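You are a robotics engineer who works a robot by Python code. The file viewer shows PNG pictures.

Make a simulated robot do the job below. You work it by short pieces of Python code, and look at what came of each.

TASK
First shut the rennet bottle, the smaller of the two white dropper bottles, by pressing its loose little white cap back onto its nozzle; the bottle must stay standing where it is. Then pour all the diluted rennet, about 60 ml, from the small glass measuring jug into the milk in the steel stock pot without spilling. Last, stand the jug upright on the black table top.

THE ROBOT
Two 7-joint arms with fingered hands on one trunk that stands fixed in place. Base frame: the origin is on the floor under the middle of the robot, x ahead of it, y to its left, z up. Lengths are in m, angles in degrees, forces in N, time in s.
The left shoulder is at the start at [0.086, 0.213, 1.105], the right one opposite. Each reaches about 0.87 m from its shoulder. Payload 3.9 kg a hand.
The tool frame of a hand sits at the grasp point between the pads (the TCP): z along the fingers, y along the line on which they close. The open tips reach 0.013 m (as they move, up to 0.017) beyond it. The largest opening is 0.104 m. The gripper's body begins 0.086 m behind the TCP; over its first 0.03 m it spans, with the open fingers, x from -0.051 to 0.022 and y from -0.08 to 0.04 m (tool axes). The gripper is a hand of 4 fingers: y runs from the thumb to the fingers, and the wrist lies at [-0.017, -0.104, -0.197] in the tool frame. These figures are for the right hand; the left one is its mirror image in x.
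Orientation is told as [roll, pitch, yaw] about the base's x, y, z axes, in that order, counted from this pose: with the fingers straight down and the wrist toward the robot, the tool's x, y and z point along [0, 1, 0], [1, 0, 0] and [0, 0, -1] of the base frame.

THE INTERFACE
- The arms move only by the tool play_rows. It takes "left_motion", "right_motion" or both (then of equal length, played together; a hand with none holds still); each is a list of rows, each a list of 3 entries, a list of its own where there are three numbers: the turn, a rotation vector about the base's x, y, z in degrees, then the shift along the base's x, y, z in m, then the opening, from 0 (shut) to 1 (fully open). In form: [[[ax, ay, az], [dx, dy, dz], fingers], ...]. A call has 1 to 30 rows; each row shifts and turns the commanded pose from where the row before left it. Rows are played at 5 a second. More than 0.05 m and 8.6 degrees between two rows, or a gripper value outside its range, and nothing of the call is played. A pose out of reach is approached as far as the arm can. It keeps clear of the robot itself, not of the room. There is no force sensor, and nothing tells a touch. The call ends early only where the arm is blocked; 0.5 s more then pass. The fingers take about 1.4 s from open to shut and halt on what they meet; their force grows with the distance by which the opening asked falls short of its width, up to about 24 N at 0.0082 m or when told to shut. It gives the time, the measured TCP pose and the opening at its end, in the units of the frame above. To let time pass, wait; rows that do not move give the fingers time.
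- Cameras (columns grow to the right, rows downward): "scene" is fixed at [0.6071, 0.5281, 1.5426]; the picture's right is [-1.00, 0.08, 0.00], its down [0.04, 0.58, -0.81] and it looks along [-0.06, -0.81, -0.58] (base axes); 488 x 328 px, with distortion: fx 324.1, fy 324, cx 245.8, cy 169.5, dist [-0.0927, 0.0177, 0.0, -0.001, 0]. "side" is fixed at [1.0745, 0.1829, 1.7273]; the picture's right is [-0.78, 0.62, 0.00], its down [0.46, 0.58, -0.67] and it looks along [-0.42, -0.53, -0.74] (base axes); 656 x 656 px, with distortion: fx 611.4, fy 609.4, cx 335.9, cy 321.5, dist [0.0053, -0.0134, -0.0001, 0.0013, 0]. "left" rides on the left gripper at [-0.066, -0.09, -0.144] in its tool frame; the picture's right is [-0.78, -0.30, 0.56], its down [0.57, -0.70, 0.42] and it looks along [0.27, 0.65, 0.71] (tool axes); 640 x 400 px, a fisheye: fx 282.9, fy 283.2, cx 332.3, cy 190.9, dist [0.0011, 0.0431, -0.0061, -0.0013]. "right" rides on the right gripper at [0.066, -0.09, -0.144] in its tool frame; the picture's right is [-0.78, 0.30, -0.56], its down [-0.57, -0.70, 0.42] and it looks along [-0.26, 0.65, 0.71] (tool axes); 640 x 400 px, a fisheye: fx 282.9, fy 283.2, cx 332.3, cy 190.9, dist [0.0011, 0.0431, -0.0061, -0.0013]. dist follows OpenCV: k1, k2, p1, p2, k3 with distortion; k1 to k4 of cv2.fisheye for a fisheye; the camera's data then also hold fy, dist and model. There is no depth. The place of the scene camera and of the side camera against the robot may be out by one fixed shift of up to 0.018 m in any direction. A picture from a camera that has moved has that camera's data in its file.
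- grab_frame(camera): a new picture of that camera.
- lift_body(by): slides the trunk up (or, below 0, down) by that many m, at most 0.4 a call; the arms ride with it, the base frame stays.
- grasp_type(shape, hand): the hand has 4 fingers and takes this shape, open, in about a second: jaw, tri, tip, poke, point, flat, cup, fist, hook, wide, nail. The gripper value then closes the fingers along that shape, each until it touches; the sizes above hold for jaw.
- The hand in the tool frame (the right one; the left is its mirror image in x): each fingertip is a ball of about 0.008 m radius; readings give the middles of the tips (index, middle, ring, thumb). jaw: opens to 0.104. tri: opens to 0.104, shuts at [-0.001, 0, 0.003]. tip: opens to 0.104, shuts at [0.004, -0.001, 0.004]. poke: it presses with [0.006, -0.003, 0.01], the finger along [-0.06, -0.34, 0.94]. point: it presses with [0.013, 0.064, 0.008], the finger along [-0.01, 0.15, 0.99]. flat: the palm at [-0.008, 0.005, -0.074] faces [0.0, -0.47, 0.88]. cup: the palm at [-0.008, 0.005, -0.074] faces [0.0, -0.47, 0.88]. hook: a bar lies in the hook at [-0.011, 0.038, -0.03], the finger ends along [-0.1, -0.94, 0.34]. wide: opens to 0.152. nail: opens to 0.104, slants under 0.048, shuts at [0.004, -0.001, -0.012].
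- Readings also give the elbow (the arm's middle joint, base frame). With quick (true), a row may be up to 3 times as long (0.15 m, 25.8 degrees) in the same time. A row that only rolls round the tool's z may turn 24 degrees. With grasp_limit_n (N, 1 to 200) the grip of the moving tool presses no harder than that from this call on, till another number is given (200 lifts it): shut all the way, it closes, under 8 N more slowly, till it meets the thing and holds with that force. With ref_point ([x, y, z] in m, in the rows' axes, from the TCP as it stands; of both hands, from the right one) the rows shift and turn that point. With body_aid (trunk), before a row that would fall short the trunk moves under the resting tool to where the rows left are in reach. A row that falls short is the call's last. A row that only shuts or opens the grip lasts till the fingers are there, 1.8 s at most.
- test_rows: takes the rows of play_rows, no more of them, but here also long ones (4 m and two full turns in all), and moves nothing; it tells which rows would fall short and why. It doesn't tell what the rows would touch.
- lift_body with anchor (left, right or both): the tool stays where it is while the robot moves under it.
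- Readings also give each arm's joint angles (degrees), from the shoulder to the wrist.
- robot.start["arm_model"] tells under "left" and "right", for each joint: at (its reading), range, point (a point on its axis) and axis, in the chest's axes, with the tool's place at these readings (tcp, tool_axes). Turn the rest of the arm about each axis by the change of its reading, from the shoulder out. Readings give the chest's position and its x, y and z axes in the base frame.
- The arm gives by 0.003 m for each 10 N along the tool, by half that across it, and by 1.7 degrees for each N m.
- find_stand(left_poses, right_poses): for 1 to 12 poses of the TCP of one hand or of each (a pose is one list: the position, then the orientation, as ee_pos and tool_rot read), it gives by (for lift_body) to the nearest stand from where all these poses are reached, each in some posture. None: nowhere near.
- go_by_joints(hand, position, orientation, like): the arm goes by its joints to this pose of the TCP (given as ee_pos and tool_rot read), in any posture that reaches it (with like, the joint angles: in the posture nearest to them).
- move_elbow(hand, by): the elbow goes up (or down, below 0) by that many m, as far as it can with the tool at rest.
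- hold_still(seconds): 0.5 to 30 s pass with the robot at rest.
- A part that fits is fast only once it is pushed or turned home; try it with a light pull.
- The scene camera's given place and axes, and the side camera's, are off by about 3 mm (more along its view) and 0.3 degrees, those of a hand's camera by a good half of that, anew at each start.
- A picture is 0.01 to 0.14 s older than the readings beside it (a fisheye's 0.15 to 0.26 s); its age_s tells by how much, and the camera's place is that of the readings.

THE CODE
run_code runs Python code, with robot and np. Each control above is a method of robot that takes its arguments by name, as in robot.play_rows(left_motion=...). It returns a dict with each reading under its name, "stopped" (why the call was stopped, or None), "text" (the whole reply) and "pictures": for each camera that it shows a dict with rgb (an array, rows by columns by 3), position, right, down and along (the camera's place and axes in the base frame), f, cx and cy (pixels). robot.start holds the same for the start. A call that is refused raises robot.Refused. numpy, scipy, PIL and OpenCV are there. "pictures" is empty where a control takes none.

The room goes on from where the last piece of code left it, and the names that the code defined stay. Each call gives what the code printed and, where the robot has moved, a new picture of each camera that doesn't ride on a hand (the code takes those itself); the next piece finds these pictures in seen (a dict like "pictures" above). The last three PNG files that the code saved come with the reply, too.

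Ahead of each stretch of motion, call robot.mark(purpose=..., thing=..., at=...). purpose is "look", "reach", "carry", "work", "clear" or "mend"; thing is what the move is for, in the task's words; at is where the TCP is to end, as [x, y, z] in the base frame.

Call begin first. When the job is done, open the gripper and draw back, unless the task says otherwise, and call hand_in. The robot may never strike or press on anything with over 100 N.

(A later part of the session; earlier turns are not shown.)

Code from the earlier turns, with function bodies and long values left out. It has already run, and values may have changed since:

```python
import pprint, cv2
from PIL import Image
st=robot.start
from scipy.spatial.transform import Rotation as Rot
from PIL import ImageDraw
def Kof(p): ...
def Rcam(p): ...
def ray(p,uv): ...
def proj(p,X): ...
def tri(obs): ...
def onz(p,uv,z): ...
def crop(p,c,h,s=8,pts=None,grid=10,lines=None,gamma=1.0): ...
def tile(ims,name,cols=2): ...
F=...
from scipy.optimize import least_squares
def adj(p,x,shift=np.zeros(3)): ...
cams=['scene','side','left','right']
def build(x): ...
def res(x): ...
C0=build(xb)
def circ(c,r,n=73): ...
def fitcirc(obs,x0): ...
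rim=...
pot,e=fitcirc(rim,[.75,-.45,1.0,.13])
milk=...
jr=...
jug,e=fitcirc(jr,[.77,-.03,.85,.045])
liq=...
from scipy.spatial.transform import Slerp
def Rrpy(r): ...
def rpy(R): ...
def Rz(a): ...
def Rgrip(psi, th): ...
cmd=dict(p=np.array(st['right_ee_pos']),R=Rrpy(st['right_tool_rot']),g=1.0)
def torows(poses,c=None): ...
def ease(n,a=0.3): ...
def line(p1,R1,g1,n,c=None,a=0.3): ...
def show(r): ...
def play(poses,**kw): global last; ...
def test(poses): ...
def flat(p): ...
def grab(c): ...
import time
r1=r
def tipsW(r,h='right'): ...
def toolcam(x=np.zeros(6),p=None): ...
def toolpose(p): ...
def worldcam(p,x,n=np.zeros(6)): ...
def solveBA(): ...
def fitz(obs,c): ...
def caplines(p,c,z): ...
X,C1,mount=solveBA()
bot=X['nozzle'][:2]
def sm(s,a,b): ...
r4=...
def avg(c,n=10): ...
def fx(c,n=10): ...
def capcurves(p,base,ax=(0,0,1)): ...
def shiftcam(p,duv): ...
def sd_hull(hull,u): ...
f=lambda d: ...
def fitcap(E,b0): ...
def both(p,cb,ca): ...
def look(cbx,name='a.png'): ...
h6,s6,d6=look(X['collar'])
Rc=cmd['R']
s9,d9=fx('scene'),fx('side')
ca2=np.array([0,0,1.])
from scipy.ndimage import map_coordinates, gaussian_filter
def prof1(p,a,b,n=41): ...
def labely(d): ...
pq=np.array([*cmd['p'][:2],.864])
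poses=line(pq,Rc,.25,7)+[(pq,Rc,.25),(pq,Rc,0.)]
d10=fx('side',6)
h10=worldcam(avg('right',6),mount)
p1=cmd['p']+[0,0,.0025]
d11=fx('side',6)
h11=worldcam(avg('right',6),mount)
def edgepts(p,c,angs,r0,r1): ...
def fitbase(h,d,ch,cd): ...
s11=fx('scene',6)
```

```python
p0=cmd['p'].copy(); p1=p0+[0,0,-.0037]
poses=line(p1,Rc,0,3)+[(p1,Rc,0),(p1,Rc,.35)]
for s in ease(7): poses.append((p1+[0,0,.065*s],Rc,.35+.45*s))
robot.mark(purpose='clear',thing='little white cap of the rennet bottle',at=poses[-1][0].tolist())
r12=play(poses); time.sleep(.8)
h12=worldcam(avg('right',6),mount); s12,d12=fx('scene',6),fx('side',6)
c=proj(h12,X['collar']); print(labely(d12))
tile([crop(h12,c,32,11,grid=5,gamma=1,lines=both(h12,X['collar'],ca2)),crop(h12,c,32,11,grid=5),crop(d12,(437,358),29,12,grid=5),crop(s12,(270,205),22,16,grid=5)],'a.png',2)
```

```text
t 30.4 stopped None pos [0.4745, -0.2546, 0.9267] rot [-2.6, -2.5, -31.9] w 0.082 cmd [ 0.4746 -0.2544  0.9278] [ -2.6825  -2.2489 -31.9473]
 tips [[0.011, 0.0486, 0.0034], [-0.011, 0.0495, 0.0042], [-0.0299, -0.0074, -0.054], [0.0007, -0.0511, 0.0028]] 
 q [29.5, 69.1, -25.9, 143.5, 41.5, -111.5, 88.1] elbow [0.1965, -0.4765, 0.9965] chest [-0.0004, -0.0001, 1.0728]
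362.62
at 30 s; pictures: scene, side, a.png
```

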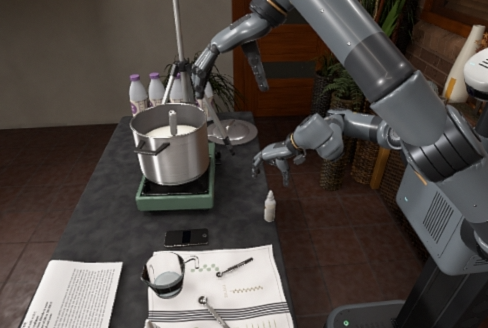

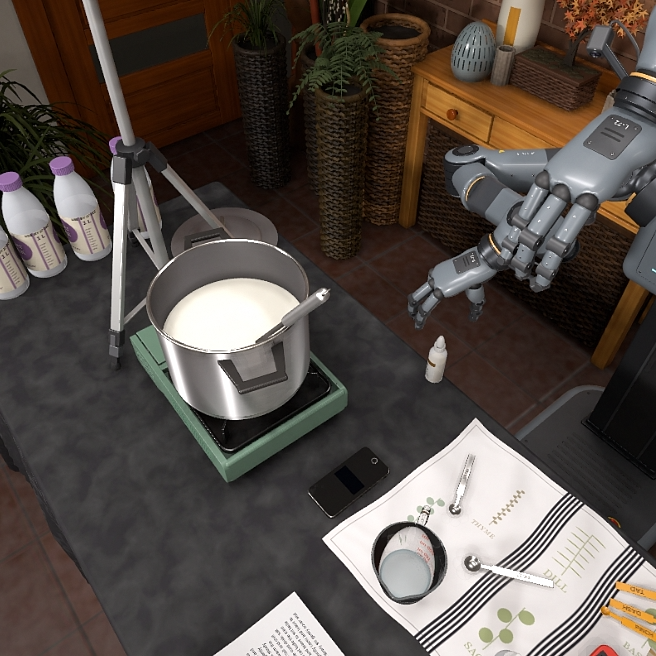

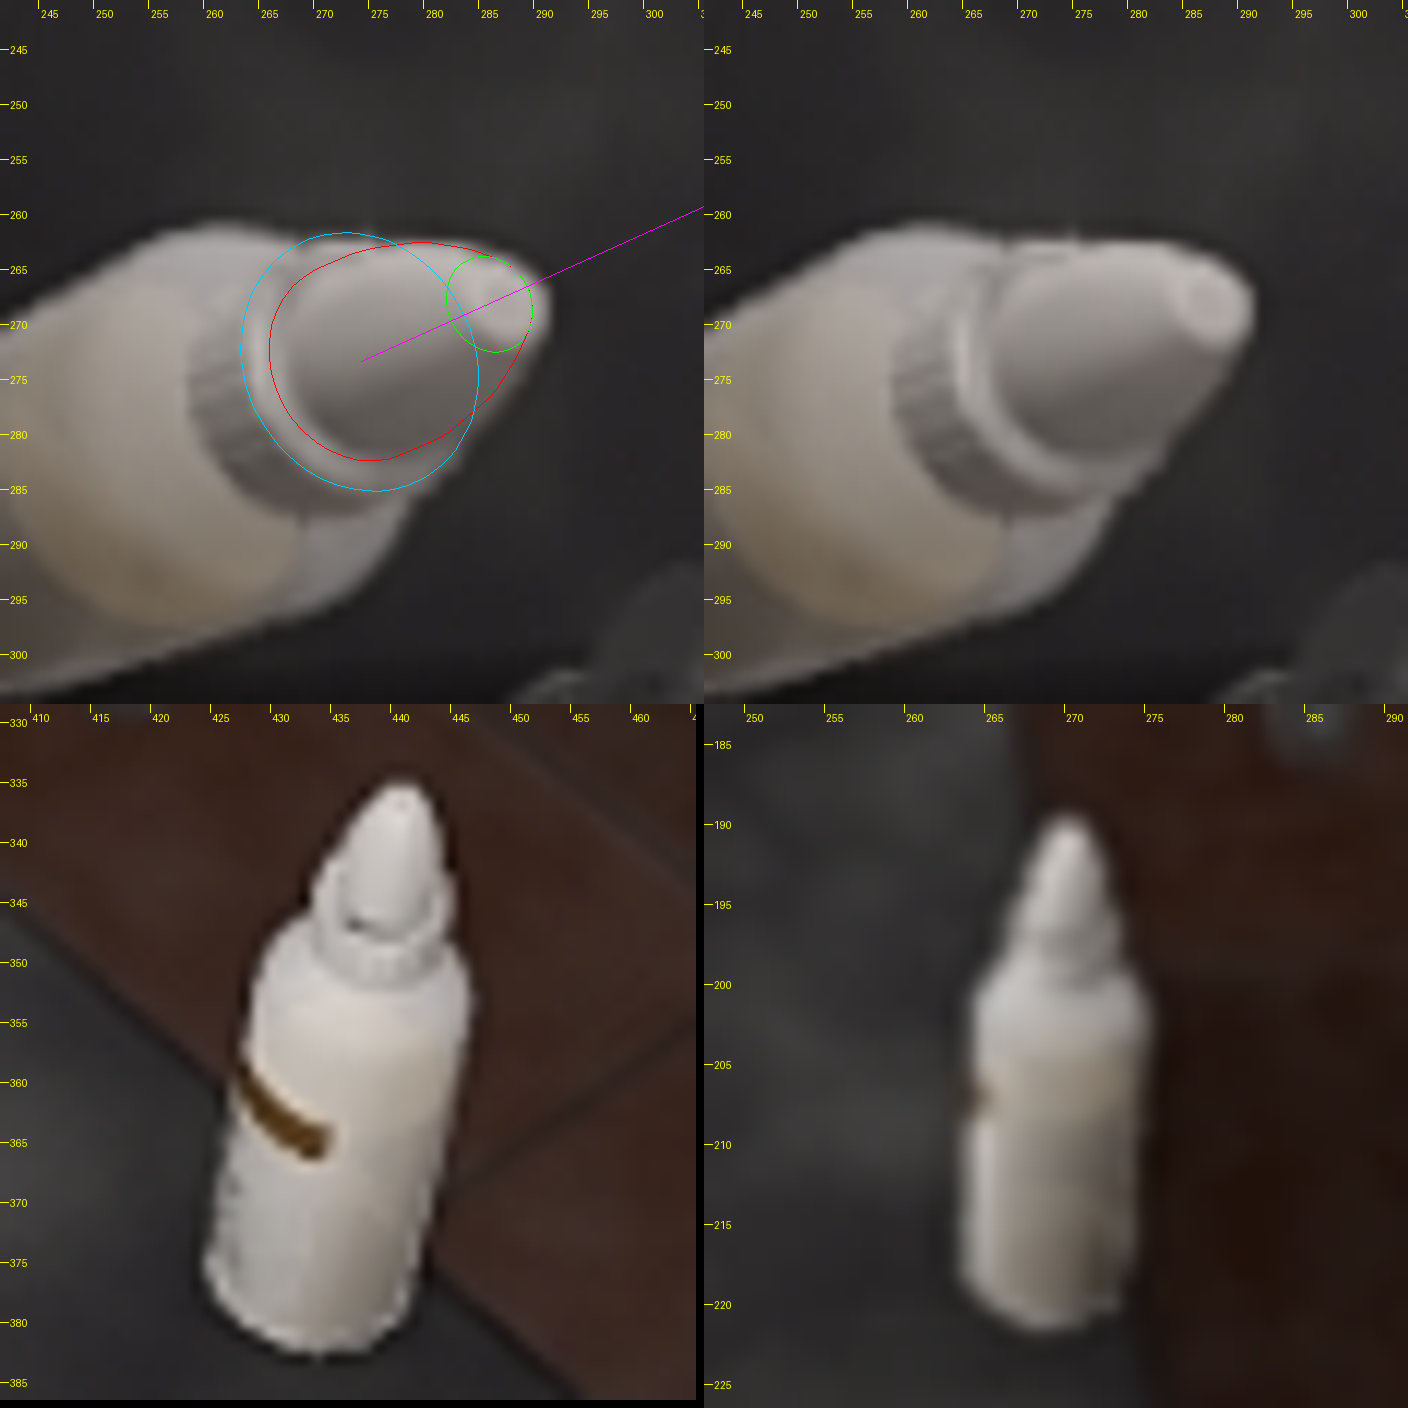

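```python
mp={id(C0[c]):C1[c] for c in cams}
re=lambda obs:[(mp[id(p)],u) for p,u in obs]
S,D,L,R_,h1=C1['scene'],C1['side'],C1['left'],C1['right'],C1['H1']
pot,e=fitcirc(re(rim),pot);print('pot',pot)
print('milk',fitcirc(re(milk),[.78,-.43,.95,.12])[0])
lad1=tri([(C1[c],uv) for c,uv in F['ladle'].items()])[0];lad2=tri([(C1[c],uv) for c,uv in F['ladle2'].items()])[0];print('ladle',lad1,lad2)
print('jugrim',fitcirc(re(jr),jug)[0]); print('liq',fitcirc(re(liq),[.78,0,.78,.038])[0])
sp=tri([(S,(140.5,278)),(D,(393,599)),(L,(385,231)),(R_,(158,66))]);print('spout',sp)
he=tri([(S,(196.5,267.5)),(L,(441,267)),(R_,(141.3,120)),(h1,(330.5,53.5))]);print('handle end',he)
def jugmodel(c,psi,z0=.7525,H=.081,rb=.040,rt=.0525):
    # points in jug frame: x to the spout
    t=np.linspace(0,2*np.pi,73); a=np.abs(np.arctan2(np.sin(t),np.cos(t)))
    rr=rt+.011*np.clip(1-a/np.radians(28),0,1)**1.3
    Ls=[np.c_[rr*np.cos(t),rr*np.sin(t),np.full(73,H)],np.c_[rb*np.cos(t),rb*np.sin(t),np.zeros(73)],np.array([[-.05,0,.072],[-.075,0,.074],[-.087,0,.066],[-.094,0,.036]])]
    return [l@Rz(psi).T+[c[0],c[1],z0] for l in Ls]
jc=np.array([.7845,-.003]);jpsi=27.5
J=jugmodel(jc,jpsi)
tile([crop(p,cc,h,s,lines=[proj(p,l) for l in J]) for p,cc,h,s in[(S,(170,275),38,8),(D,(410,555),60,5),(L,(414,247),38,8),(R_,(150,93),38,8),(h1,(365,40),50,6),(C1['H2'],proj(C1['H2'],[*jc,.79]),50,6)]],'a.png',3)
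```

```text
pot [ 0.792  -0.4289  1.053   0.1215]
milk [ 0.79   -0.4304  0.9567  0.1241]
ladle [ 0.7473 -0.2485  1.1578] [ 0.7639 -0.3225  1.0524]
jugrim [ 0.784  -0.0024  0.8335  0.0542]
liq [ 0.7857 -0.0029  0.772   0.038 ]
spout (array([0.8407, 0.0267, 0.8372]), [array([0. , 0.1]), array([1.3, 0.2]), array([-0. ,  0.4]), array([ 1., -0.])])
handle end (array([ 0.7063, -0.0441,  0.7764]), [array([ 0.4, -0. ]), array([-0.1, -0.7]), array([-0.1, -0.2]), array([-0.6,  0.2])])
at 30 s; pictures: a.png
```

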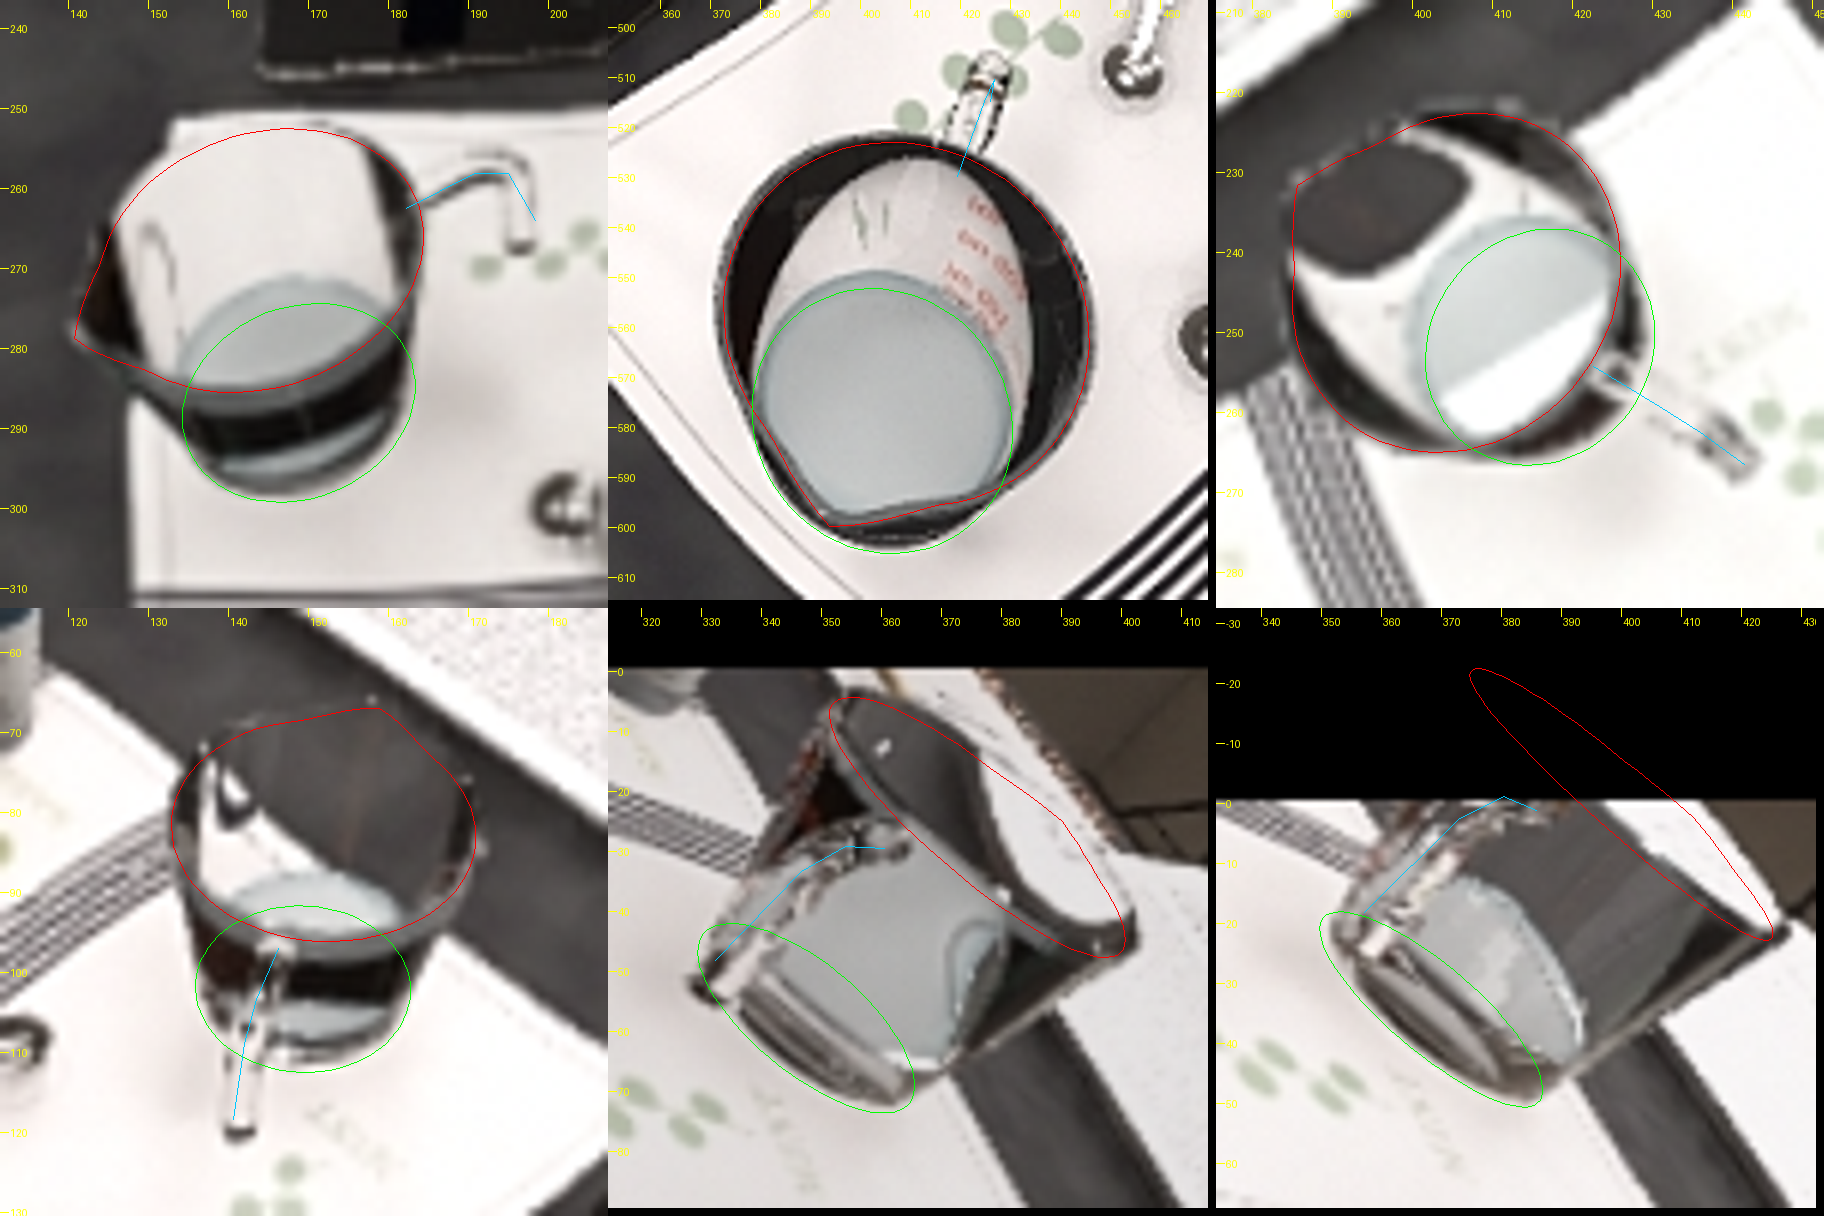

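```python
sc=dict(S); sc['rgb']=s12['rgb']
tl=np.array(st['left_ee_pos']);Rl=Rrpy(st['left_tool_rot'])
def rect(p,t,R,x0,s=4000):
    ys=np.arange(-.16,.10,1/s);zs=np.arange(-.2,.03,1/s);Y,Z=np.meshgrid(ys,zs)
    W=t+np.stack([np.full(Y.size,x0),Y.ravel(),Z.ravel()],1)@R.T;uv=proj(p,W).reshape(*Y.shape,2).astype(np.float32)
    im=Image.fromarray(cv2.remap((255*(p['rgb']/255.)**.6).astype(np.uint8),uv[...,0],uv[...,1],cv2.INTER_CUBIC));d=ImageDraw.Draw(im)
    for y in np.arange(-.14,.1,.02): d.line([((y+.16)*s,0),((y+.16)*s,im.height)],fill=(255,255,0) if abs(y)<1e-6 else(90,90,0)); d.text(((y+.16)*s+2,2),'%.2f'%y,fill=(255,255,0))
    for z in np.arange(-.18,.03,.02): d.line([(0,(z+.2)*s),(im.width,(z+.2)*s)],fill=(255,255,0) if abs(z)<1e-6 else(90,90,0)); d.text((2,(z+.2)*s+2),'%.2f'%z,fill=(255,255,0))
    return im
dd=dict(D);dd['rgb']=d12['rgb']
tile([rect(sc,tl,Rl,0.0,3200),rect(dd,cmd['p'],cmd['R'],0.005,3200)],'a.png',2)
AM=st['arm_model']['right'];q0=np.array(AM['at']);AX=np.array(AM['axis']);AX/=np.linalg.norm(AX,axis=1,keepdims=True);PT=np.array(AM['point']);RG=np.array(AM['range'])
def fk(q,zc=1.0722):
    R=np.eye(3);t=np.zeros(3);pts=[]
    for i in range(7):
        pts.append(R@PT[i]+t)
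        Ri=Rot.from_rotvec(AX[i]*np.radians(q[i]-q0[i])).as_matrix()
        t=t+R@(PT[i]-Ri@PT[i]);R=R@Ri
    o=np.array([0,0,zc]);return R@np.array(AM['tcp'])+t+o,R@np.array(AM['tool_axes']).T,np.array(pts)+o
for r in(r1,r4,r12):
    p,R,pts=fk(r['right_joint angles']);print(p-r['right_ee_pos'],rpy(R)-r['right_tool_rot'],pts[3]-r['right_elbow'])
def ik(p,R,qs,zc=1.0722,w=.0005):
    def f(q):
        a,B,_=fk(q,zc);return np.r_[(a-p)*10,Rot.from_matrix(B@R.T).as_rotvec()*2,w*(q-qs)]
    s=least_squares(f,np.clip(qs,RG[:,0]+3.1,RG[:,1]-3.1),bounds=(RG[:,0]+3,RG[:,1]-3),max_nfev=60)
    return s.x,np.linalg.norm(s.fun[:3])/10,np.degrees(np.linalg.norm(s.fun[3:6])/2)
```

```text
[-0.0015  0.0015 -0.    ] [-0.0083  0.0806  0.0754] [-0.0016 -0.003   0.0012]
[-0.0011  0.0006 -0.0013] [-0.0454 -0.0319  0.0377] [-0.0021  0.0011 -0.0014]
[0.     0.0009 0.0009] [-0.0129 -0.116  -0.0156] [-0.0003  0.0001 -0.0009]
at 30 s; pictures: a.png
```

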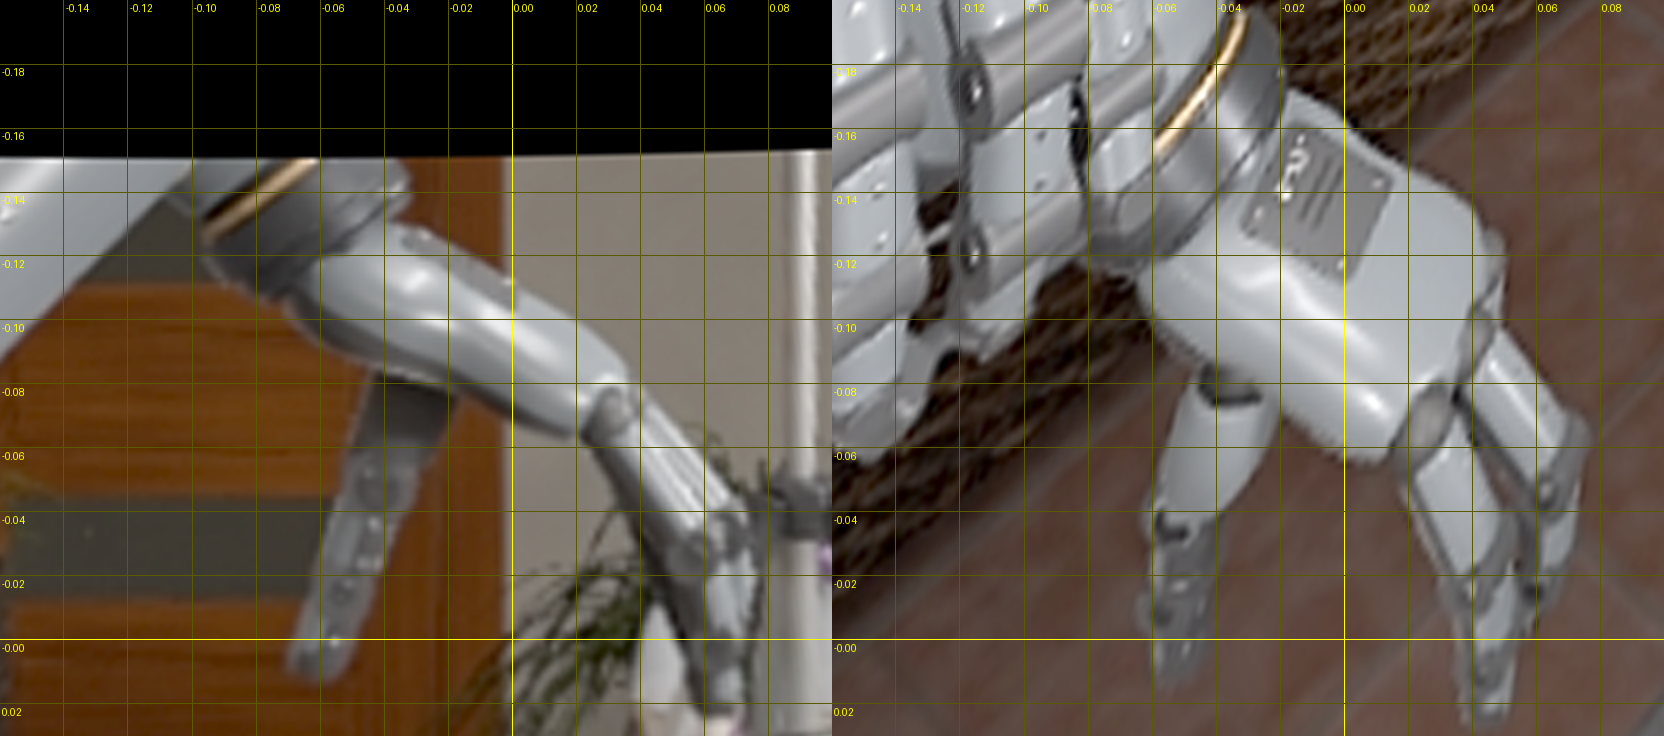

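```python
TH0=15.; DEP=.017; ZG=.805; ZJ=.7525
def u(psi): return np.array([np.cos(np.radians(psi)),np.sin(np.radians(psi)),0])
pgj=np.array([*jc,ZG])-DEP*u(jpsi); Rgj=Rgrip(jpsi,TH0)
lipT=Rgj.T@(np.array([*jc,ZJ+.082])+.064*u(jpsi)-pgj); print('lip in tool',lipT)
def pourpose(lip,psi,tilt):
    R=Rgrip(psi,TH0+tilt); return np.array(lip)-R@lipT,R,0.
def sim(poses,q,zc,verbose=True):
    out=[]
    for p,R,g in poses:
        q,e,a=ik(np.array(p),R,q,zc); _,_,pts=fk(q,zc); out.append((q,e,a,pts))
        if verbose: print(np.round(p,3),np.round(q).astype(int),round(e,4),round(a,1),'elbow',np.round(pts[3],2),'wrist',np.round(pts[5],2))
    return out
q=np.array(r12['right_joint angles'])
pre=pgj-.085*u(jpsi)+[0,0,.055]
o=sim(line(pre+[0,0,.08],Rgj,1,5,a=.01)+[(pre,Rgj,1),(pgj,Rgj,1),(pgj+[0,0,.06],Rgj,0)],q,1.0722); qg=o[-1][0]
for dz in(.15,.25):
  for lipx,ps in[((.755,-.45),[55,58,64,72,80,85]),((.755,-.45),[70]*6)]:
    print('dz',dz,ps)
    ps_=[(pgj+[0,0,.06+dz],Rgj,0),([.62,-.15,1.14],Rgrip(35,TH0),0),([.58,-.33,1.16],Rgrip(45,TH0),0),([.62,-.47,1.16],Rgrip(52,TH0),0)]+[pourpose([*lipx,z],a,t) for a,t,z in zip(ps,[30,50,65,80,95,110],[1.14,1.115,1.10,1.09,1.085,1.085])]
    sim(ps_,qg,1.0722+dz)
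```

```text
lip in tool [ 0.0495 -0.      0.0706]
[ 0.518 -0.214  0.93 ] [  31   62  -30  140   31 -105   99] 0.0 0.0 elbow [ 0.21 -0.46  0.97] wrist [ 0.39 -0.19  1.11]
[ 0.562 -0.173  0.933] [ 32  55 -36 135  18 -97 110] 0.0 0.0 elbow [ 0.23 -0.44  0.94] wrist [ 0.4  -0.16  1.08]
[ 0.606 -0.132  0.935] [ 33  47 -42 127   3 -89 123] 0.0 0.0 elbow [ 0.24 -0.4   0.92] wrist [ 0.42 -0.13  1.05]
[ 0.65  -0.091  0.938] [ 35  38 -47 115 -12 -81 138] 0.0 0.0 elbow [ 0.26 -0.36  0.89] wrist [ 0.44 -0.1   1.01]
[ 0.694 -0.05   0.94 ] [ 39  28 -50  99 -26 -74 158] 0.0 0.0 elbow [ 0.28 -0.32  0.88] wrist [ 0.47 -0.05  0.97]
[ 0.694 -0.05   0.86 ] [ 35  28 -55  91 -34 -68 168] 0.0 0.0 elbow [ 0.26 -0.32  0.87] wrist [ 0.47 -0.05  0.89]
[ 0.769 -0.011  0.805] [ 35   2 -34  56 -58 -47 169] 0.0002 0.1 elbow [ 0.26 -0.19  0.85] wrist [ 0.55 -0.01  0.84]
[ 0.769 -0.011  0.865] [ 36   1 -32  65 -51 -51 157] 0.0 0.0 elbow [ 0.26 -0.19  0.85] wrist [ 0.55 -0.01  0.9 ]
dz 0.15 [55, 58, 64, 72, 80, 85]
[ 0.769 -0.011  1.015] [ 36   1 -32  65 -51 -51 157] 0.0 0.0 elbow [ 0.26 -0.19  1.  ] wrist [ 0.55 -0.01  1.05]
[ 0.62 -0.15  1.14] [ 14  27 -24 126 -19 -64 127] 0.0001 0.0 elbow [ 0.17 -0.34  0.97] wrist [ 0.4  -0.18  1.17]
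[ 0.58 -0.33  1.16] [ -8  48  11 132  32 -42 104] 0.0001 0.0 elbow [ 0.06 -0.44  1.03] wrist [ 0.37 -0.39  1.19]
[ 0.62 -0.47  1.16] [  4  50  26 104  77 -48  59] 0.0001 0.0 elbow [ 0.12 -0.45  1.05] wrist [ 0.42 -0.56  1.19]
[ 0.706 -0.52   1.155] [ 38  61   3  71  68 -65  43] 0.0001 0.0 elbow [ 0.23 -0.46  1.15] wrist [ 0.53 -0.58  1.28]
[ 0.715 -0.513  1.158] [ 52  62 -11  65  59 -74  38] 0.0 0.0 elbow [ 0.27 -0.44  1.19] wrist [ 0.57 -0.54  1.33]
[ 0.728 -0.505  1.161] [ 63  58 -22  56  53 -78  28] 0.0 0.0 elbow [ 0.3  -0.42  1.21] wrist [ 0.61 -0.5   1.35]
[ 0.742 -0.491  1.165] [ 71  54 -32  51  48 -78  18] 0.0 0.0 elbow [ 0.32 -0.39  1.23] wrist [ 0.64 -0.46  1.36]
[ 0.751 -0.472  1.168] [ 72  52 -39  54  42 -79  12] 0.0 0.0 elbow [ 0.33 -0.38  1.23] wrist [ 0.66 -0.4   1.36]
[ 0.755 -0.45   1.171] [ 71  52 -45  61  33 -80  10] 0.0 0.0 elbow [ 0.33 -0.38  1.22] wrist [ 0.66 -0.34  1.34]
dz 0.15 [70, 70, 70, 70, 70, 70]
[ 0.769 -0.011  1.015] [ 36   1 -32  65 -51 -51 157] 0.0 0.0 elbow [ 0.26 -0.19  1.  ] wrist [ 0.55 -0.01  1.05]
[ 0.62 -0.15  1.14] [ 14  27 -24 126 -19 -64 127] 0.0001 0.0 elbow [ 0.17 -0.34  0.97] wrist [ 0.4  -0.18  1.17]
[ 0.58 -0.33  1.16] [ -8  48  11 132  32 -42 104] 0.0001 0.0 elbow [ 0.06 -0.44  1.03] wrist [ 0.37 -0.39  1.19]
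[ 0.62 -0.47  1.16] [  4  50  26 104  77 -48  59] 0.0001 0.0 elbow [ 0.12 -0.45  1.05] wrist [ 0.42 -0.56  1.19]
[ 0.726 -0.53   1.155] [ 67  57  -2  29  75 -73   8] 0.0008 0.3 elbow [ 0.31 -0.41  1.23] wrist [ 0.57 -0.63  1.28]
[ 0.729 -0.52   1.158] [ 65  56 -11  43  63 -75  14] 0.0 0.0 elbow [ 0.31 -0.41  1.22] wrist [ 0.6  -0.58  1.33]
[ 0.734 -0.507  1.161] [ 66  55 -19  49  53 -77  17] 0.0 0.0 elbow [ 0.31 -0.4   1.22] wrist [ 0.62 -0.52  1.35]
[ 0.74  -0.491  1.165] [ 70  53 -28  51  43 -80  19] 0.0 0.0 elbow [ 0.33 -0.39  1.22] wrist [ 0.64 -0.45  1.36]
[ 0.747 -0.471  1.168] [ 74  49 -38  50  34 -83  20] 0.0 0.0 elbow [ 0.34 -0.36  1.23] wrist [ 0.67 -0.39  1.36]
[ 0.755 -0.45   1.171] [ 78  43 -48  45  26 -85  19] 0.0 0.0 elbow [ 0.36 -0.33  1.23] wrist [ 0.69 -0.32  1.34]
dz 0.25 [55, 58, 64, 72, 80, 85]
[ 0.769 -0.011  1.115] [ 36   1 -32  65 -51 -51 157] 0.0 0.0 elbow [ 0.26 -0.19  1.1 ] wrist [ 0.55 -0.01  1.15]
[ 0.62 -0.15  1.14] [  5  29 -29 116 -32 -50 140] 0.0 0.0 elbow [ 0.12 -0.35  1.06] wrist [ 0.4  -0.18  1.17]
[ 0.58 -0.33  1.16] [-17  61  -4 119  -6 -17 145] 0.0 0.0 elbow [ 0.03 -0.47  1.18] wrist [ 0.37 -0.39  1.19]
[ 0.62 -0.47  1.16] [ -7  76 -10  88   3  16 150] 0.0 0.0 elbow [ 0.08 -0.5   1.25] wrist [ 0.42 -0.56  1.19]
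[ 0.706 -0.52   1.155] [ 64  85 -91  59  -9  26 169] 0.0002 0.2 elbow [ 0.21 -0.48  1.35] wrist [ 0.53 -0.58  1.28]
[ 0.715 -0.513  1.158] [ 101   76 -144   57   -2   26  169] 0.0011 0.9 elbow [ 0.26 -0.44  1.42] wrist [ 0.57 -0.54  1.33]
[ 0.728 -0.505  1.161] [  99   68 -144   44  -13   35  169] 0.0052 3.8 elbow [ 0.29 -0.42  1.42] wrist [ 0.61 -0.52  1.35]
[ 0.742 -0.491  1.165] [  99   59 -144   35  -25   41  169] 0.0062 3.6 elbow [ 0.32 -0.38  1.41] wrist [ 0.65 -0.47  1.36]
[ 0.751 -0.472  1.168] [ 101   54 -144   34  -39   42  169] 0.008 4.0 elbow [ 0.33 -0.36  1.42] wrist [ 0.67 -0.42  1.37]
[ 0.755 -0.45   1.171] [ 102   47 -144   31  -52   45  169] 0.0159 7.3 elbow [ 0.35 -0.33  1.41] wrist [ 0.69 -0.37  1.36]
dz 0.25 [70, 70, 70, 70, 70, 70]
[ 0.769 -0.011  1.115] [ 36   1 -32  65 -51 -51 157] 0.0 0.0 elbow [ 0.26 -0.19  1.1 ] wrist [ 0.55 -0.01  1.15]
[ 0.62 -0.15  1.14] [  5  29 -29 116 -32 -50 140] 0.0 0.0 elbow [ 0.12 -0.35  1.06] wrist [ 0.4  -0.18  1.17]
[ 0.58 -0.33  1.16] [-17  61  -4 119  -6 -17 145] 0.0 0.0 elbow [ 0.03 -0.47  1.18] wrist [ 0.37 -0.39  1.19]
[ 0.62 -0.47  1.16] [ -7  76 -10  88   3  16 150] 0.0 0.0 elbow [ 0.08 -0.5   1.25] wrist [ 0.42 -0.56  1.19]
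[ 0.726 -0.53   1.155] [  67   62 -112   15   17   58  152] 0.0027 0.8 elbow [ 0.29 -0.42  1.3 ] wrist [ 0.57 -0.63  1.28]
[ 0.729 -0.52   1.158] [  83   69 -122   34   -5   44  158] 0.0001 0.0 elbow [ 0.28 -0.43  1.36] wrist [ 0.6  -0.58  1.33]
[ 0.734 -0.507  1.161] [  95   67 -135   40  -20   39  169] 0.0 0.0 elbow [ 0.29 -0.42  1.4 ] wrist [ 0.62 -0.52  1.35]
[ 0.74  -0.491  1.165] [  98   58 -144   33  -24   43  169] 0.009 5.1 elbow [ 0.32 -0.38  1.41] wrist [ 0.65 -0.48  1.36]
[ 0.747 -0.471  1.168] [  89   42 -144    5  -32   58  169] 0.0168 7.5 elbow [ 0.36 -0.33  1.35] wrist [ 0.69 -0.41  1.37]
[ 0.755 -0.45   1.171] [  91   37 -144    5  -47   60  169] 0.0161 11.4 elbow [ 0.37 -0.3   1.35] wrist [ 0.71 -0.36  1.36]
at 30 s; pictures: none, as the robot has not moved
```

```python
def scan(p,R,zc,qs):
    for q2 in(-15,-5,5,15,25,35):
        def f(x):
            q=np.r_[x[0],q2,x[1:]];a,B,_=fk(q,zc);return np.r_[(a-p)*10,Rot.from_matrix(B@R.T).as_rotvec()*2]
        s=least_squares(f,np.r_[qs[0],qs[2:]]);q=np.r_[s.x[0],q2,s.x[1:]]
        print('  ',np.round(q).astype(int),round(s.cost,5),'elbow',np.round(fk(q,zc)[2][3],2))
for th in(15,22):
  for dz in(-.08,0,.08):
    print(th,dz);scan(pgj,Rgrip(jpsi,th),1.0722+dz,np.array([35,2,-34,56,-58,-47,169.]))
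def bez(ps,s):
    ps=[np.array(p,float) for p in ps]
    while len(ps)>1: ps=[a+(b-a)*s for a,b in zip(ps,ps[1:])]
    return ps[0]
poses=line(pre+[0,0,.08],Rgj,1,5,a=.01)+[(pre,Rgj,1),(pgj,Rgj,1),(pgj+[0,0,.06],Rgj,1)]
t=test(poses); print({k:v for k,v in t.items() if k not in('text','pictures')})
```

```text
15 -0.08
   [ 32 -15 -11  65 -66 -41 143] 0.0 elbow [ 0.24 -0.13  0.77]
   [ 34  -5 -23  67 -55 -48 149] 0.0 elbow [ 0.25 -0.17  0.77]
   [ 38   5 -36  68 -45 -54 156] 0.0 elbow [ 0.28 -0.21  0.78]
   [ 45  15 -50  70 -33 -61 165] 0.0 elbow [ 0.3  -0.25  0.81]
   [ 56  25 -68  73 -19 -66 177] 0.0 elbow [ 0.33 -0.28  0.86]
   [  79   35 -100   81    1  -67  199] 0.00552 elbow [ 0.37 -0.29  0.97]
15 0
   [ 30 -15  -7  54 -84 -33 163] 0.0 elbow [ 0.23 -0.13  0.84]
   [ 33  -5 -23  55 -68 -41 166] 0.0 elbow [ 0.25 -0.17  0.84]
   [ 37   5 -40  57 -53 -49 171] 0.0 elbow [ 0.27 -0.21  0.85]
   [ 46  15 -60  59 -37 -57 181] 0.0 elbow [ 0.3  -0.24  0.89]
   [  70   25 -102   66   -6  -66  205] 3e-05 elbow [ 0.36 -0.26  0.99]
   [  71   35 -100   77   -8  -61  203] 0.06046 elbow [ 0.36 -0.31  1.01]
15 0.08
   [  34  -15    4   37 -116  -29  192] 0.0 elbow [ 0.24 -0.13  0.93]
   [ 36  -5 -24  36 -84 -38 190] 0.0 elbow [ 0.26 -0.16  0.93]
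   [ 42   5 -54  38 -55 -47 194] 0.0 elbow [ 0.28 -0.2   0.95]
   [  63   15 -105   48  -11  -59  212] 0.00013 elbow [ 0.34 -0.22  1.02]
   [  63   25 -102   61  -14  -57  209] 0.045 elbow [ 0.35 -0.27  1.04]
   [  64   35 -100   73  -15  -53  207] 0.207 elbow [ 0.34 -0.32  1.06]
22 -0.08
   [ 35 -15 -11  67 -57 -48 132] 0.0 elbow [ 0.24 -0.12  0.78]
   [ 37  -5 -24  68 -46 -54 138] 0.0 elbow [ 0.26 -0.16  0.78]
   [ 41   5 -36  70 -36 -60 146] 0.0 elbow [ 0.28 -0.2   0.79]
   [ 47  15 -49  72 -25 -65 155] 0.0 elbow [ 0.31 -0.24  0.81]
   [ 57  25 -67  75 -12 -69 168] 0.0 elbow [ 0.34 -0.28  0.86]
   [  81   35 -100   83    9  -67  192] 0.00275 elbow [ 0.37 -0.29  0.98]
22 0
   [ 32 -15  -9  56 -70 -39 147] 0.0 elbow [ 0.23 -0.13  0.85]
   [ 34  -5 -25  58 -56 -46 152] 0.0 elbow [ 0.25 -0.17  0.85]
   [ 39   5 -40  60 -43 -53 159] 0.0 elbow [ 0.27 -0.21  0.86]
   [ 46  15 -58  62 -28 -59 169] 0.0 elbow [ 0.3  -0.24  0.89]
   [ 64  25 -88  67  -7 -65 187] 0.0 elbow [ 0.35 -0.27  0.96]
   [  73   35 -100   79    0  -61  196] 0.04659 elbow [ 0.36 -0.3   1.02]
22 0.08
   [ 34 -15  -2  40 -93 -32 171] 0.0 elbow [ 0.24 -0.13  0.93]
   [ 36  -5 -26  41 -69 -40 172] 0.0 elbow [ 0.26 -0.16  0.93]
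   [ 42   5 -51  43 -46 -48 178] 0.0 elbow [ 0.28 -0.2   0.95]
   [ 55  15 -85  49 -18 -57 193] 0.0 elbow [ 0.33 -0.23  0.99]
   [  65   25 -102   63   -6  -57  201] 0.02958 elbow [ 0.35 -0.27  1.05]
   [  66   35 -100   74   -8  -53  199] 0.17491 elbow [ 0.35 -0.31  1.07]
every row is in reach
right fingertips at the last pose, as now bent (base frame): [[0.797, -0.051, 0.874], [0.792, -0.053, 0.853], [0.713, -0.032, 0.85], [0.748, 0.036, 0.864]]
{'stopped': None, 'every row is in reach': '', 'right fingertips at the last pose, as now bent (base frame)': [[0.797, -0.051, 0.874], [0.792, -0.053, 0.853], [0.713, -0.032, 0.85], [0.748, 0.036, 0.864]]}
at 30 s; pictures: scene, side
```

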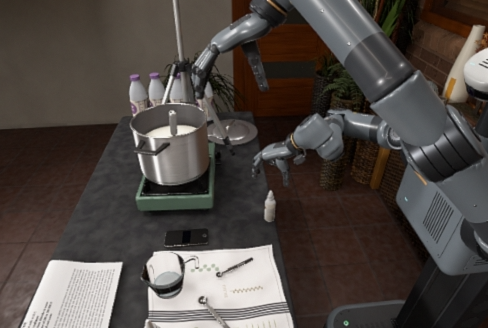

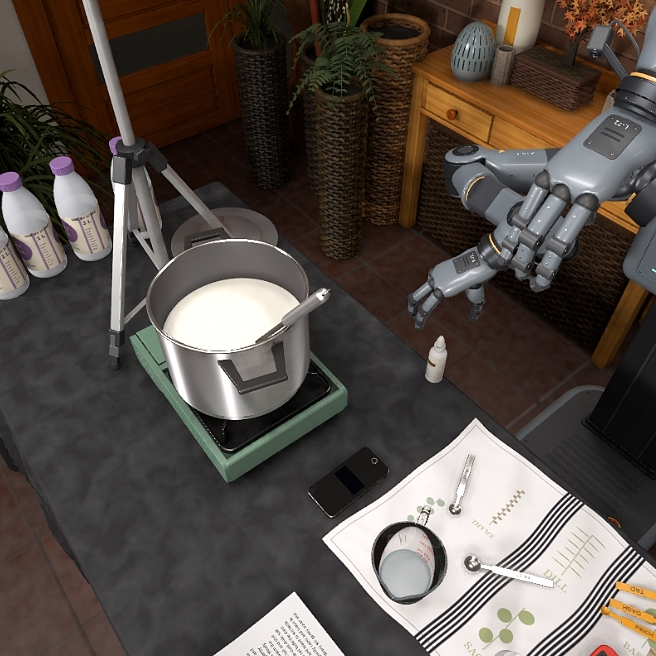

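```python
TH0=17.; Rgj=Rgrip(jpsi,TH0)
pre=pgj-.075*u(jpsi)+[0,0,.045]
robot.mark(purpose='reach',thing='small glass measuring jug',at=pgj.tolist())
r=robot.grasp_type(shape='wide',hand='right'); cmd['g']=1.; show(r)
p0=cmd['p'].copy(); sl=Slerp([0,1],Rot.from_matrix([cmd['R'],Rgj]))
poses=[(bez([p0,p0+[.06,.08,.04],pre+[-.05,-.026,.10],pre],s),sl(min(1,s*1.08)).as_matrix(),1.) for s in ease(18)]
t=test(poses)
if 'short' not in t['text']:
    r13=play(poses); time.sleep(.6)
    h13=worldcam(avg('right',4),mount); s13,d13,l13=fx('scene',4),fx('side',4),fx('left',4)
    J=jugmodel(jc,jpsi,rb=.039,rt=.054)
    tile([crop(h13,(310,230),(130,110),4,grid=20,lines=[proj(h13,l) for l in J],pts=proj(toolcam(mount),r13['right_fingertips'])),crop(l13,(440,270),(104,88),5,grid=20,lines=[proj(l13,l) for l in J])],'a.png',2)
```

```text
t 31.2 stopped None pos [0.4745, -0.2547, 0.9265] rot [-2.6, -2.5, -31.9] w 0.1441 cmd [ 0.4746 -0.2544  0.9278] [ -2.6825  -2.2489 -31.9473]
 tips [[0.0148, 0.0818, -0.014], [-0.0111, 0.0815, -0.012], [-0.0362, 0.0739, -0.0115], [0.0006, -0.0834, -0.0135]] 
 q [29.5, 69.0, -25.9, 143.5, 41.5, -111.5, 88.1] elbow [0.1971, -0.4752, 0.9951] chest [-0.0003, -0.0001, 1.0727]
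every row is in reach
right fingertips at the last pose, as now bent (base frame): [[0.732, -0.122, 0.868], [0.728, -0.125, 0.843], [0.717, -0.123, 0.818], [0.652, 0.023, 0.854]]
t 35.4 stopped None pos [0.7031, -0.0461, 0.8492] rot [72.8, -0.1, -62.4] w 0.1517 cmd [ 0.7029 -0.0455  0.85  ] [ 73.    0.  -62.5]
 tips [[0.0152, 0.0833, -0.0143], [-0.0109, 0.084, -0.0131], [-0.0364, 0.0826, -0.0159], [-0.001, -0.0838, -0.014]] 
 q [30.3, 19.9, -47.4, 87.3, -37.9, -63.5, 159.7] elbow [0.2464, -0.2823, 0.8445] chest [-0.0003, 0.0012, 1.0721]
at 35 s; pictures: scene, side
```

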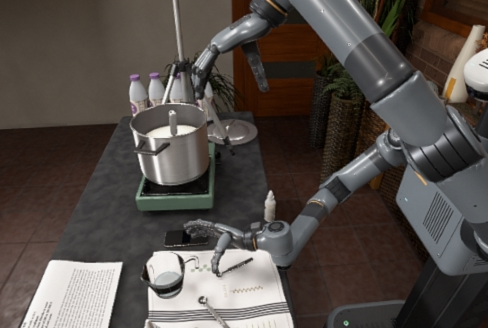

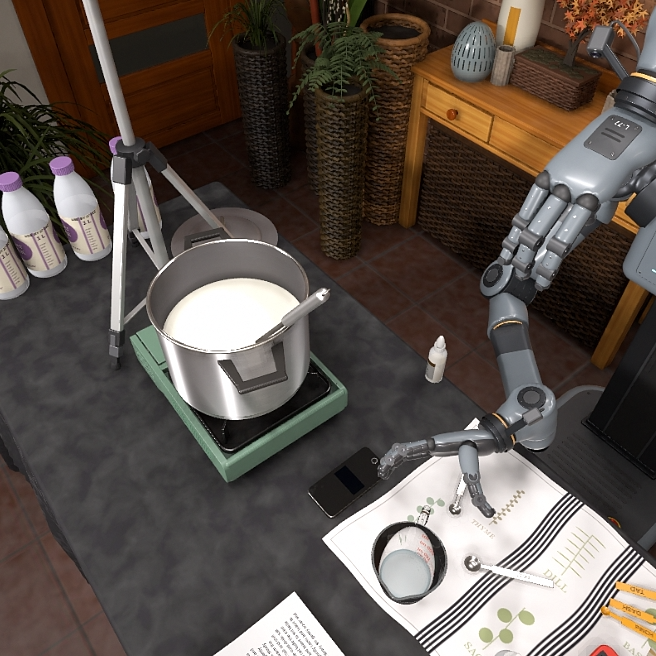

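View /workdir/runs/start0/a.png

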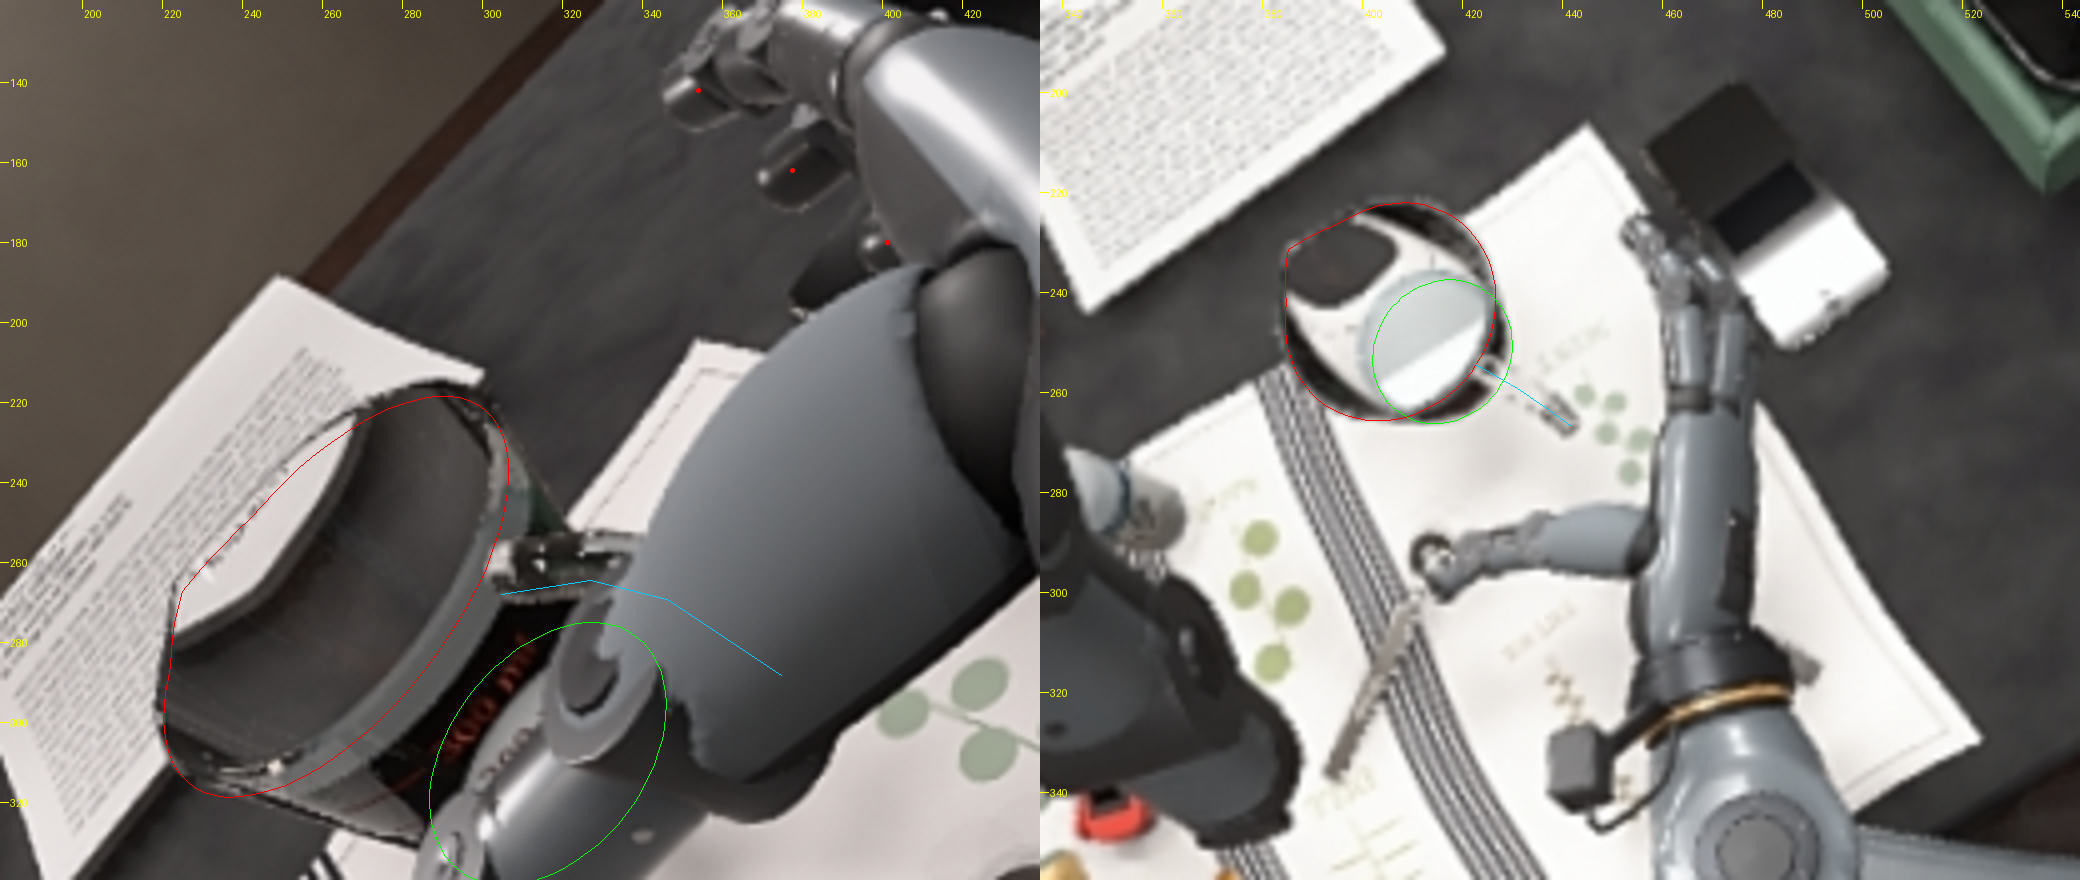

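```python
rimE=[(h13,u_) for u_ in[(219,295),(224,308),(236,314),(250,313),(303,232),(300,219),(289,214.5),(275,218),(293,268),(270,298)]]
rimE+=[(D,u_) for u_ in[(371,556),(385,530),(408,521),(432,529),(447,562),(437,584)]]+[(L,u_) for u_ in[(384,245),(392,260),(408,265.7),(420,235)]]+[(h1,u_) for u_ in[(352,6),(403,44),(398,48),(358,3)]]
x,e=fitcirc(rimE,[*jc,.834,.054]);print(x,e)
print('handle root',tri([(h13,(305,261)),(L,(425,255)),(h1,(363,29)),(S,(184,261))]))
im=rect(l13,cmd['p'],cmd['R'],0.005,3400)
d=ImageDraw.Draw(im);s=3400
for l in jugmodel(jc,jpsi,rb=.039,rt=.054)[2:]+[circ([*jc,.805],.049)]:
    t=(l-pgj)@Rgj; d.line([((a[1]+.16)*s,(a[2]+.2)*s) for a in t],fill=(255,0,0),width=2)
im.save('b.png')
```

```text
[ 0.7844 -0.0036  0.8371  0.0533] [-0.0008 -0.0024 -0.0014  0.0015 -0.0006  0.0015  0.0023  0.0025 -0.0001  0.0005  0.0015 -0.0022  0.0003  0.0023  0.0009 -0.0007  0.0012 -0.0029
  0.0033 -0.0121  0.001   0.0009  0.0035 -0.0001]
handle root (array([ 0.7362, -0.0302,  0.8289]), [array([1.9, 1.7]), array([-0.6, -0.7]), array([-1.3, -0.5]), array([-0.3, -0.8])])
at 35 s; pictures: b.png
```

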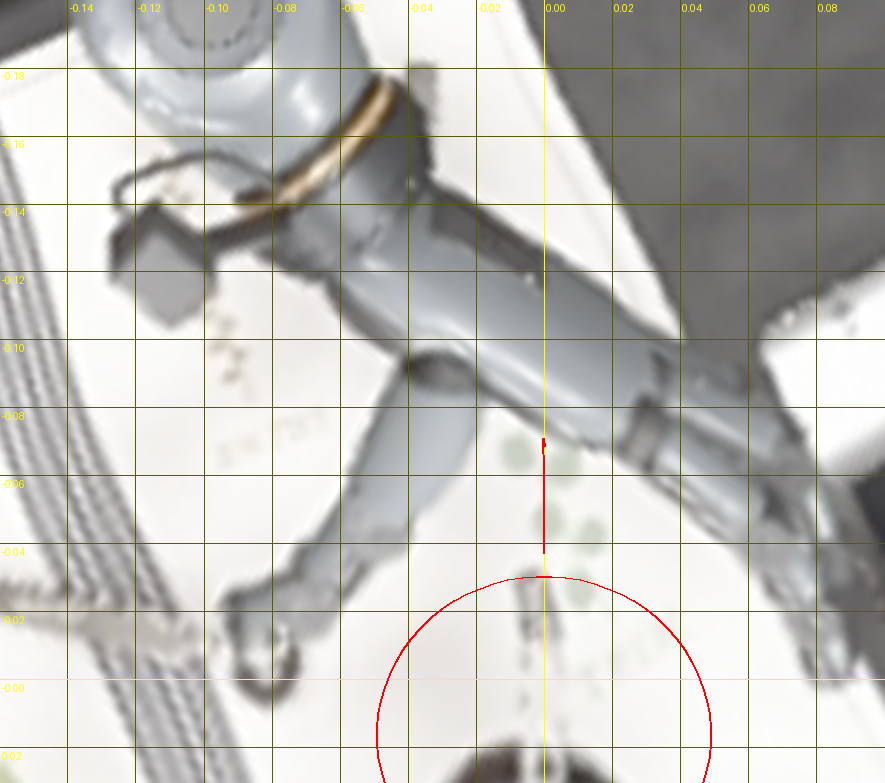

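```python
jc=np.array([.7848,-.0042]); DEP=.020; ZG=.806
pgj=np.array([*jc,ZG])-DEP*u(jpsi); p0=cmd['p'].copy()
poses=[(bez([p0,pgj-.03*u(jpsi)+[0,0,.008],pgj],s),Rgj,1-.17*s) for s in ease(9,.4)]
t=test(poses)
def views(r,name='a.png',jc_=None):
    global hh,ss,dd,ll
    hh=worldcam(avg('right',4),mount); ss,dd,ll=fx('scene',4),fx('side',4),fx('left',4)
    J=jugmodel(jc,jpsi,rb=.039,rt=.054,H=.083)
    tile([crop(hh,(310,230),(110,90),4,grid=20,lines=[proj(hh,l) for l in J],pts=proj(toolcam(mount),r['right_fingertips'])),crop(ll,(425,255),(55,45),8,grid=20,lines=[proj(ll,l) for l in J]),crop(ss,(185,268),(55,45),8,grid=20,lines=[proj(ss,l) for l in J]),crop(dd,(425,540),(88,72),5,grid=20,lines=[proj(dd,l) for l in J])],name,2)
if 'short' not in t['text']:
    robot.mark(purpose='reach',thing='small glass measuring jug',at=pgj.tolist())
    r14=play(poses); time.sleep(.6); views(r14)
```

```text
every row is in reach
right fingertips at the last pose, as now bent (base frame): [[0.797, -0.091, 0.824], [0.792, -0.095, 0.799], [0.782, -0.099, 0.775], [0.716, 0.055, 0.81]]
t 37.5 stopped None pos [0.7663, -0.0116, 0.8057] rot [72.8, -0.1, -62.4] w 0.1267 cmd [ 0.7671 -0.0134  0.806 ] [ 73.    0.  -62.5]
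 tips [[0.0143, 0.07, -0.0046], [-0.0112, 0.0701, -0.0027], [-0.0363, 0.0705, -0.0061], [-0.0005, -0.0726, -0.004]] 
 q [38.9, 8.6, -45.5, 59.9, -44.8, -52.8, 169.1] elbow [0.2795, -0.2189, 0.8632] chest [0.0014, 0.0012, 1.0708]
at 38 s; pictures: scene, side, a.png
```

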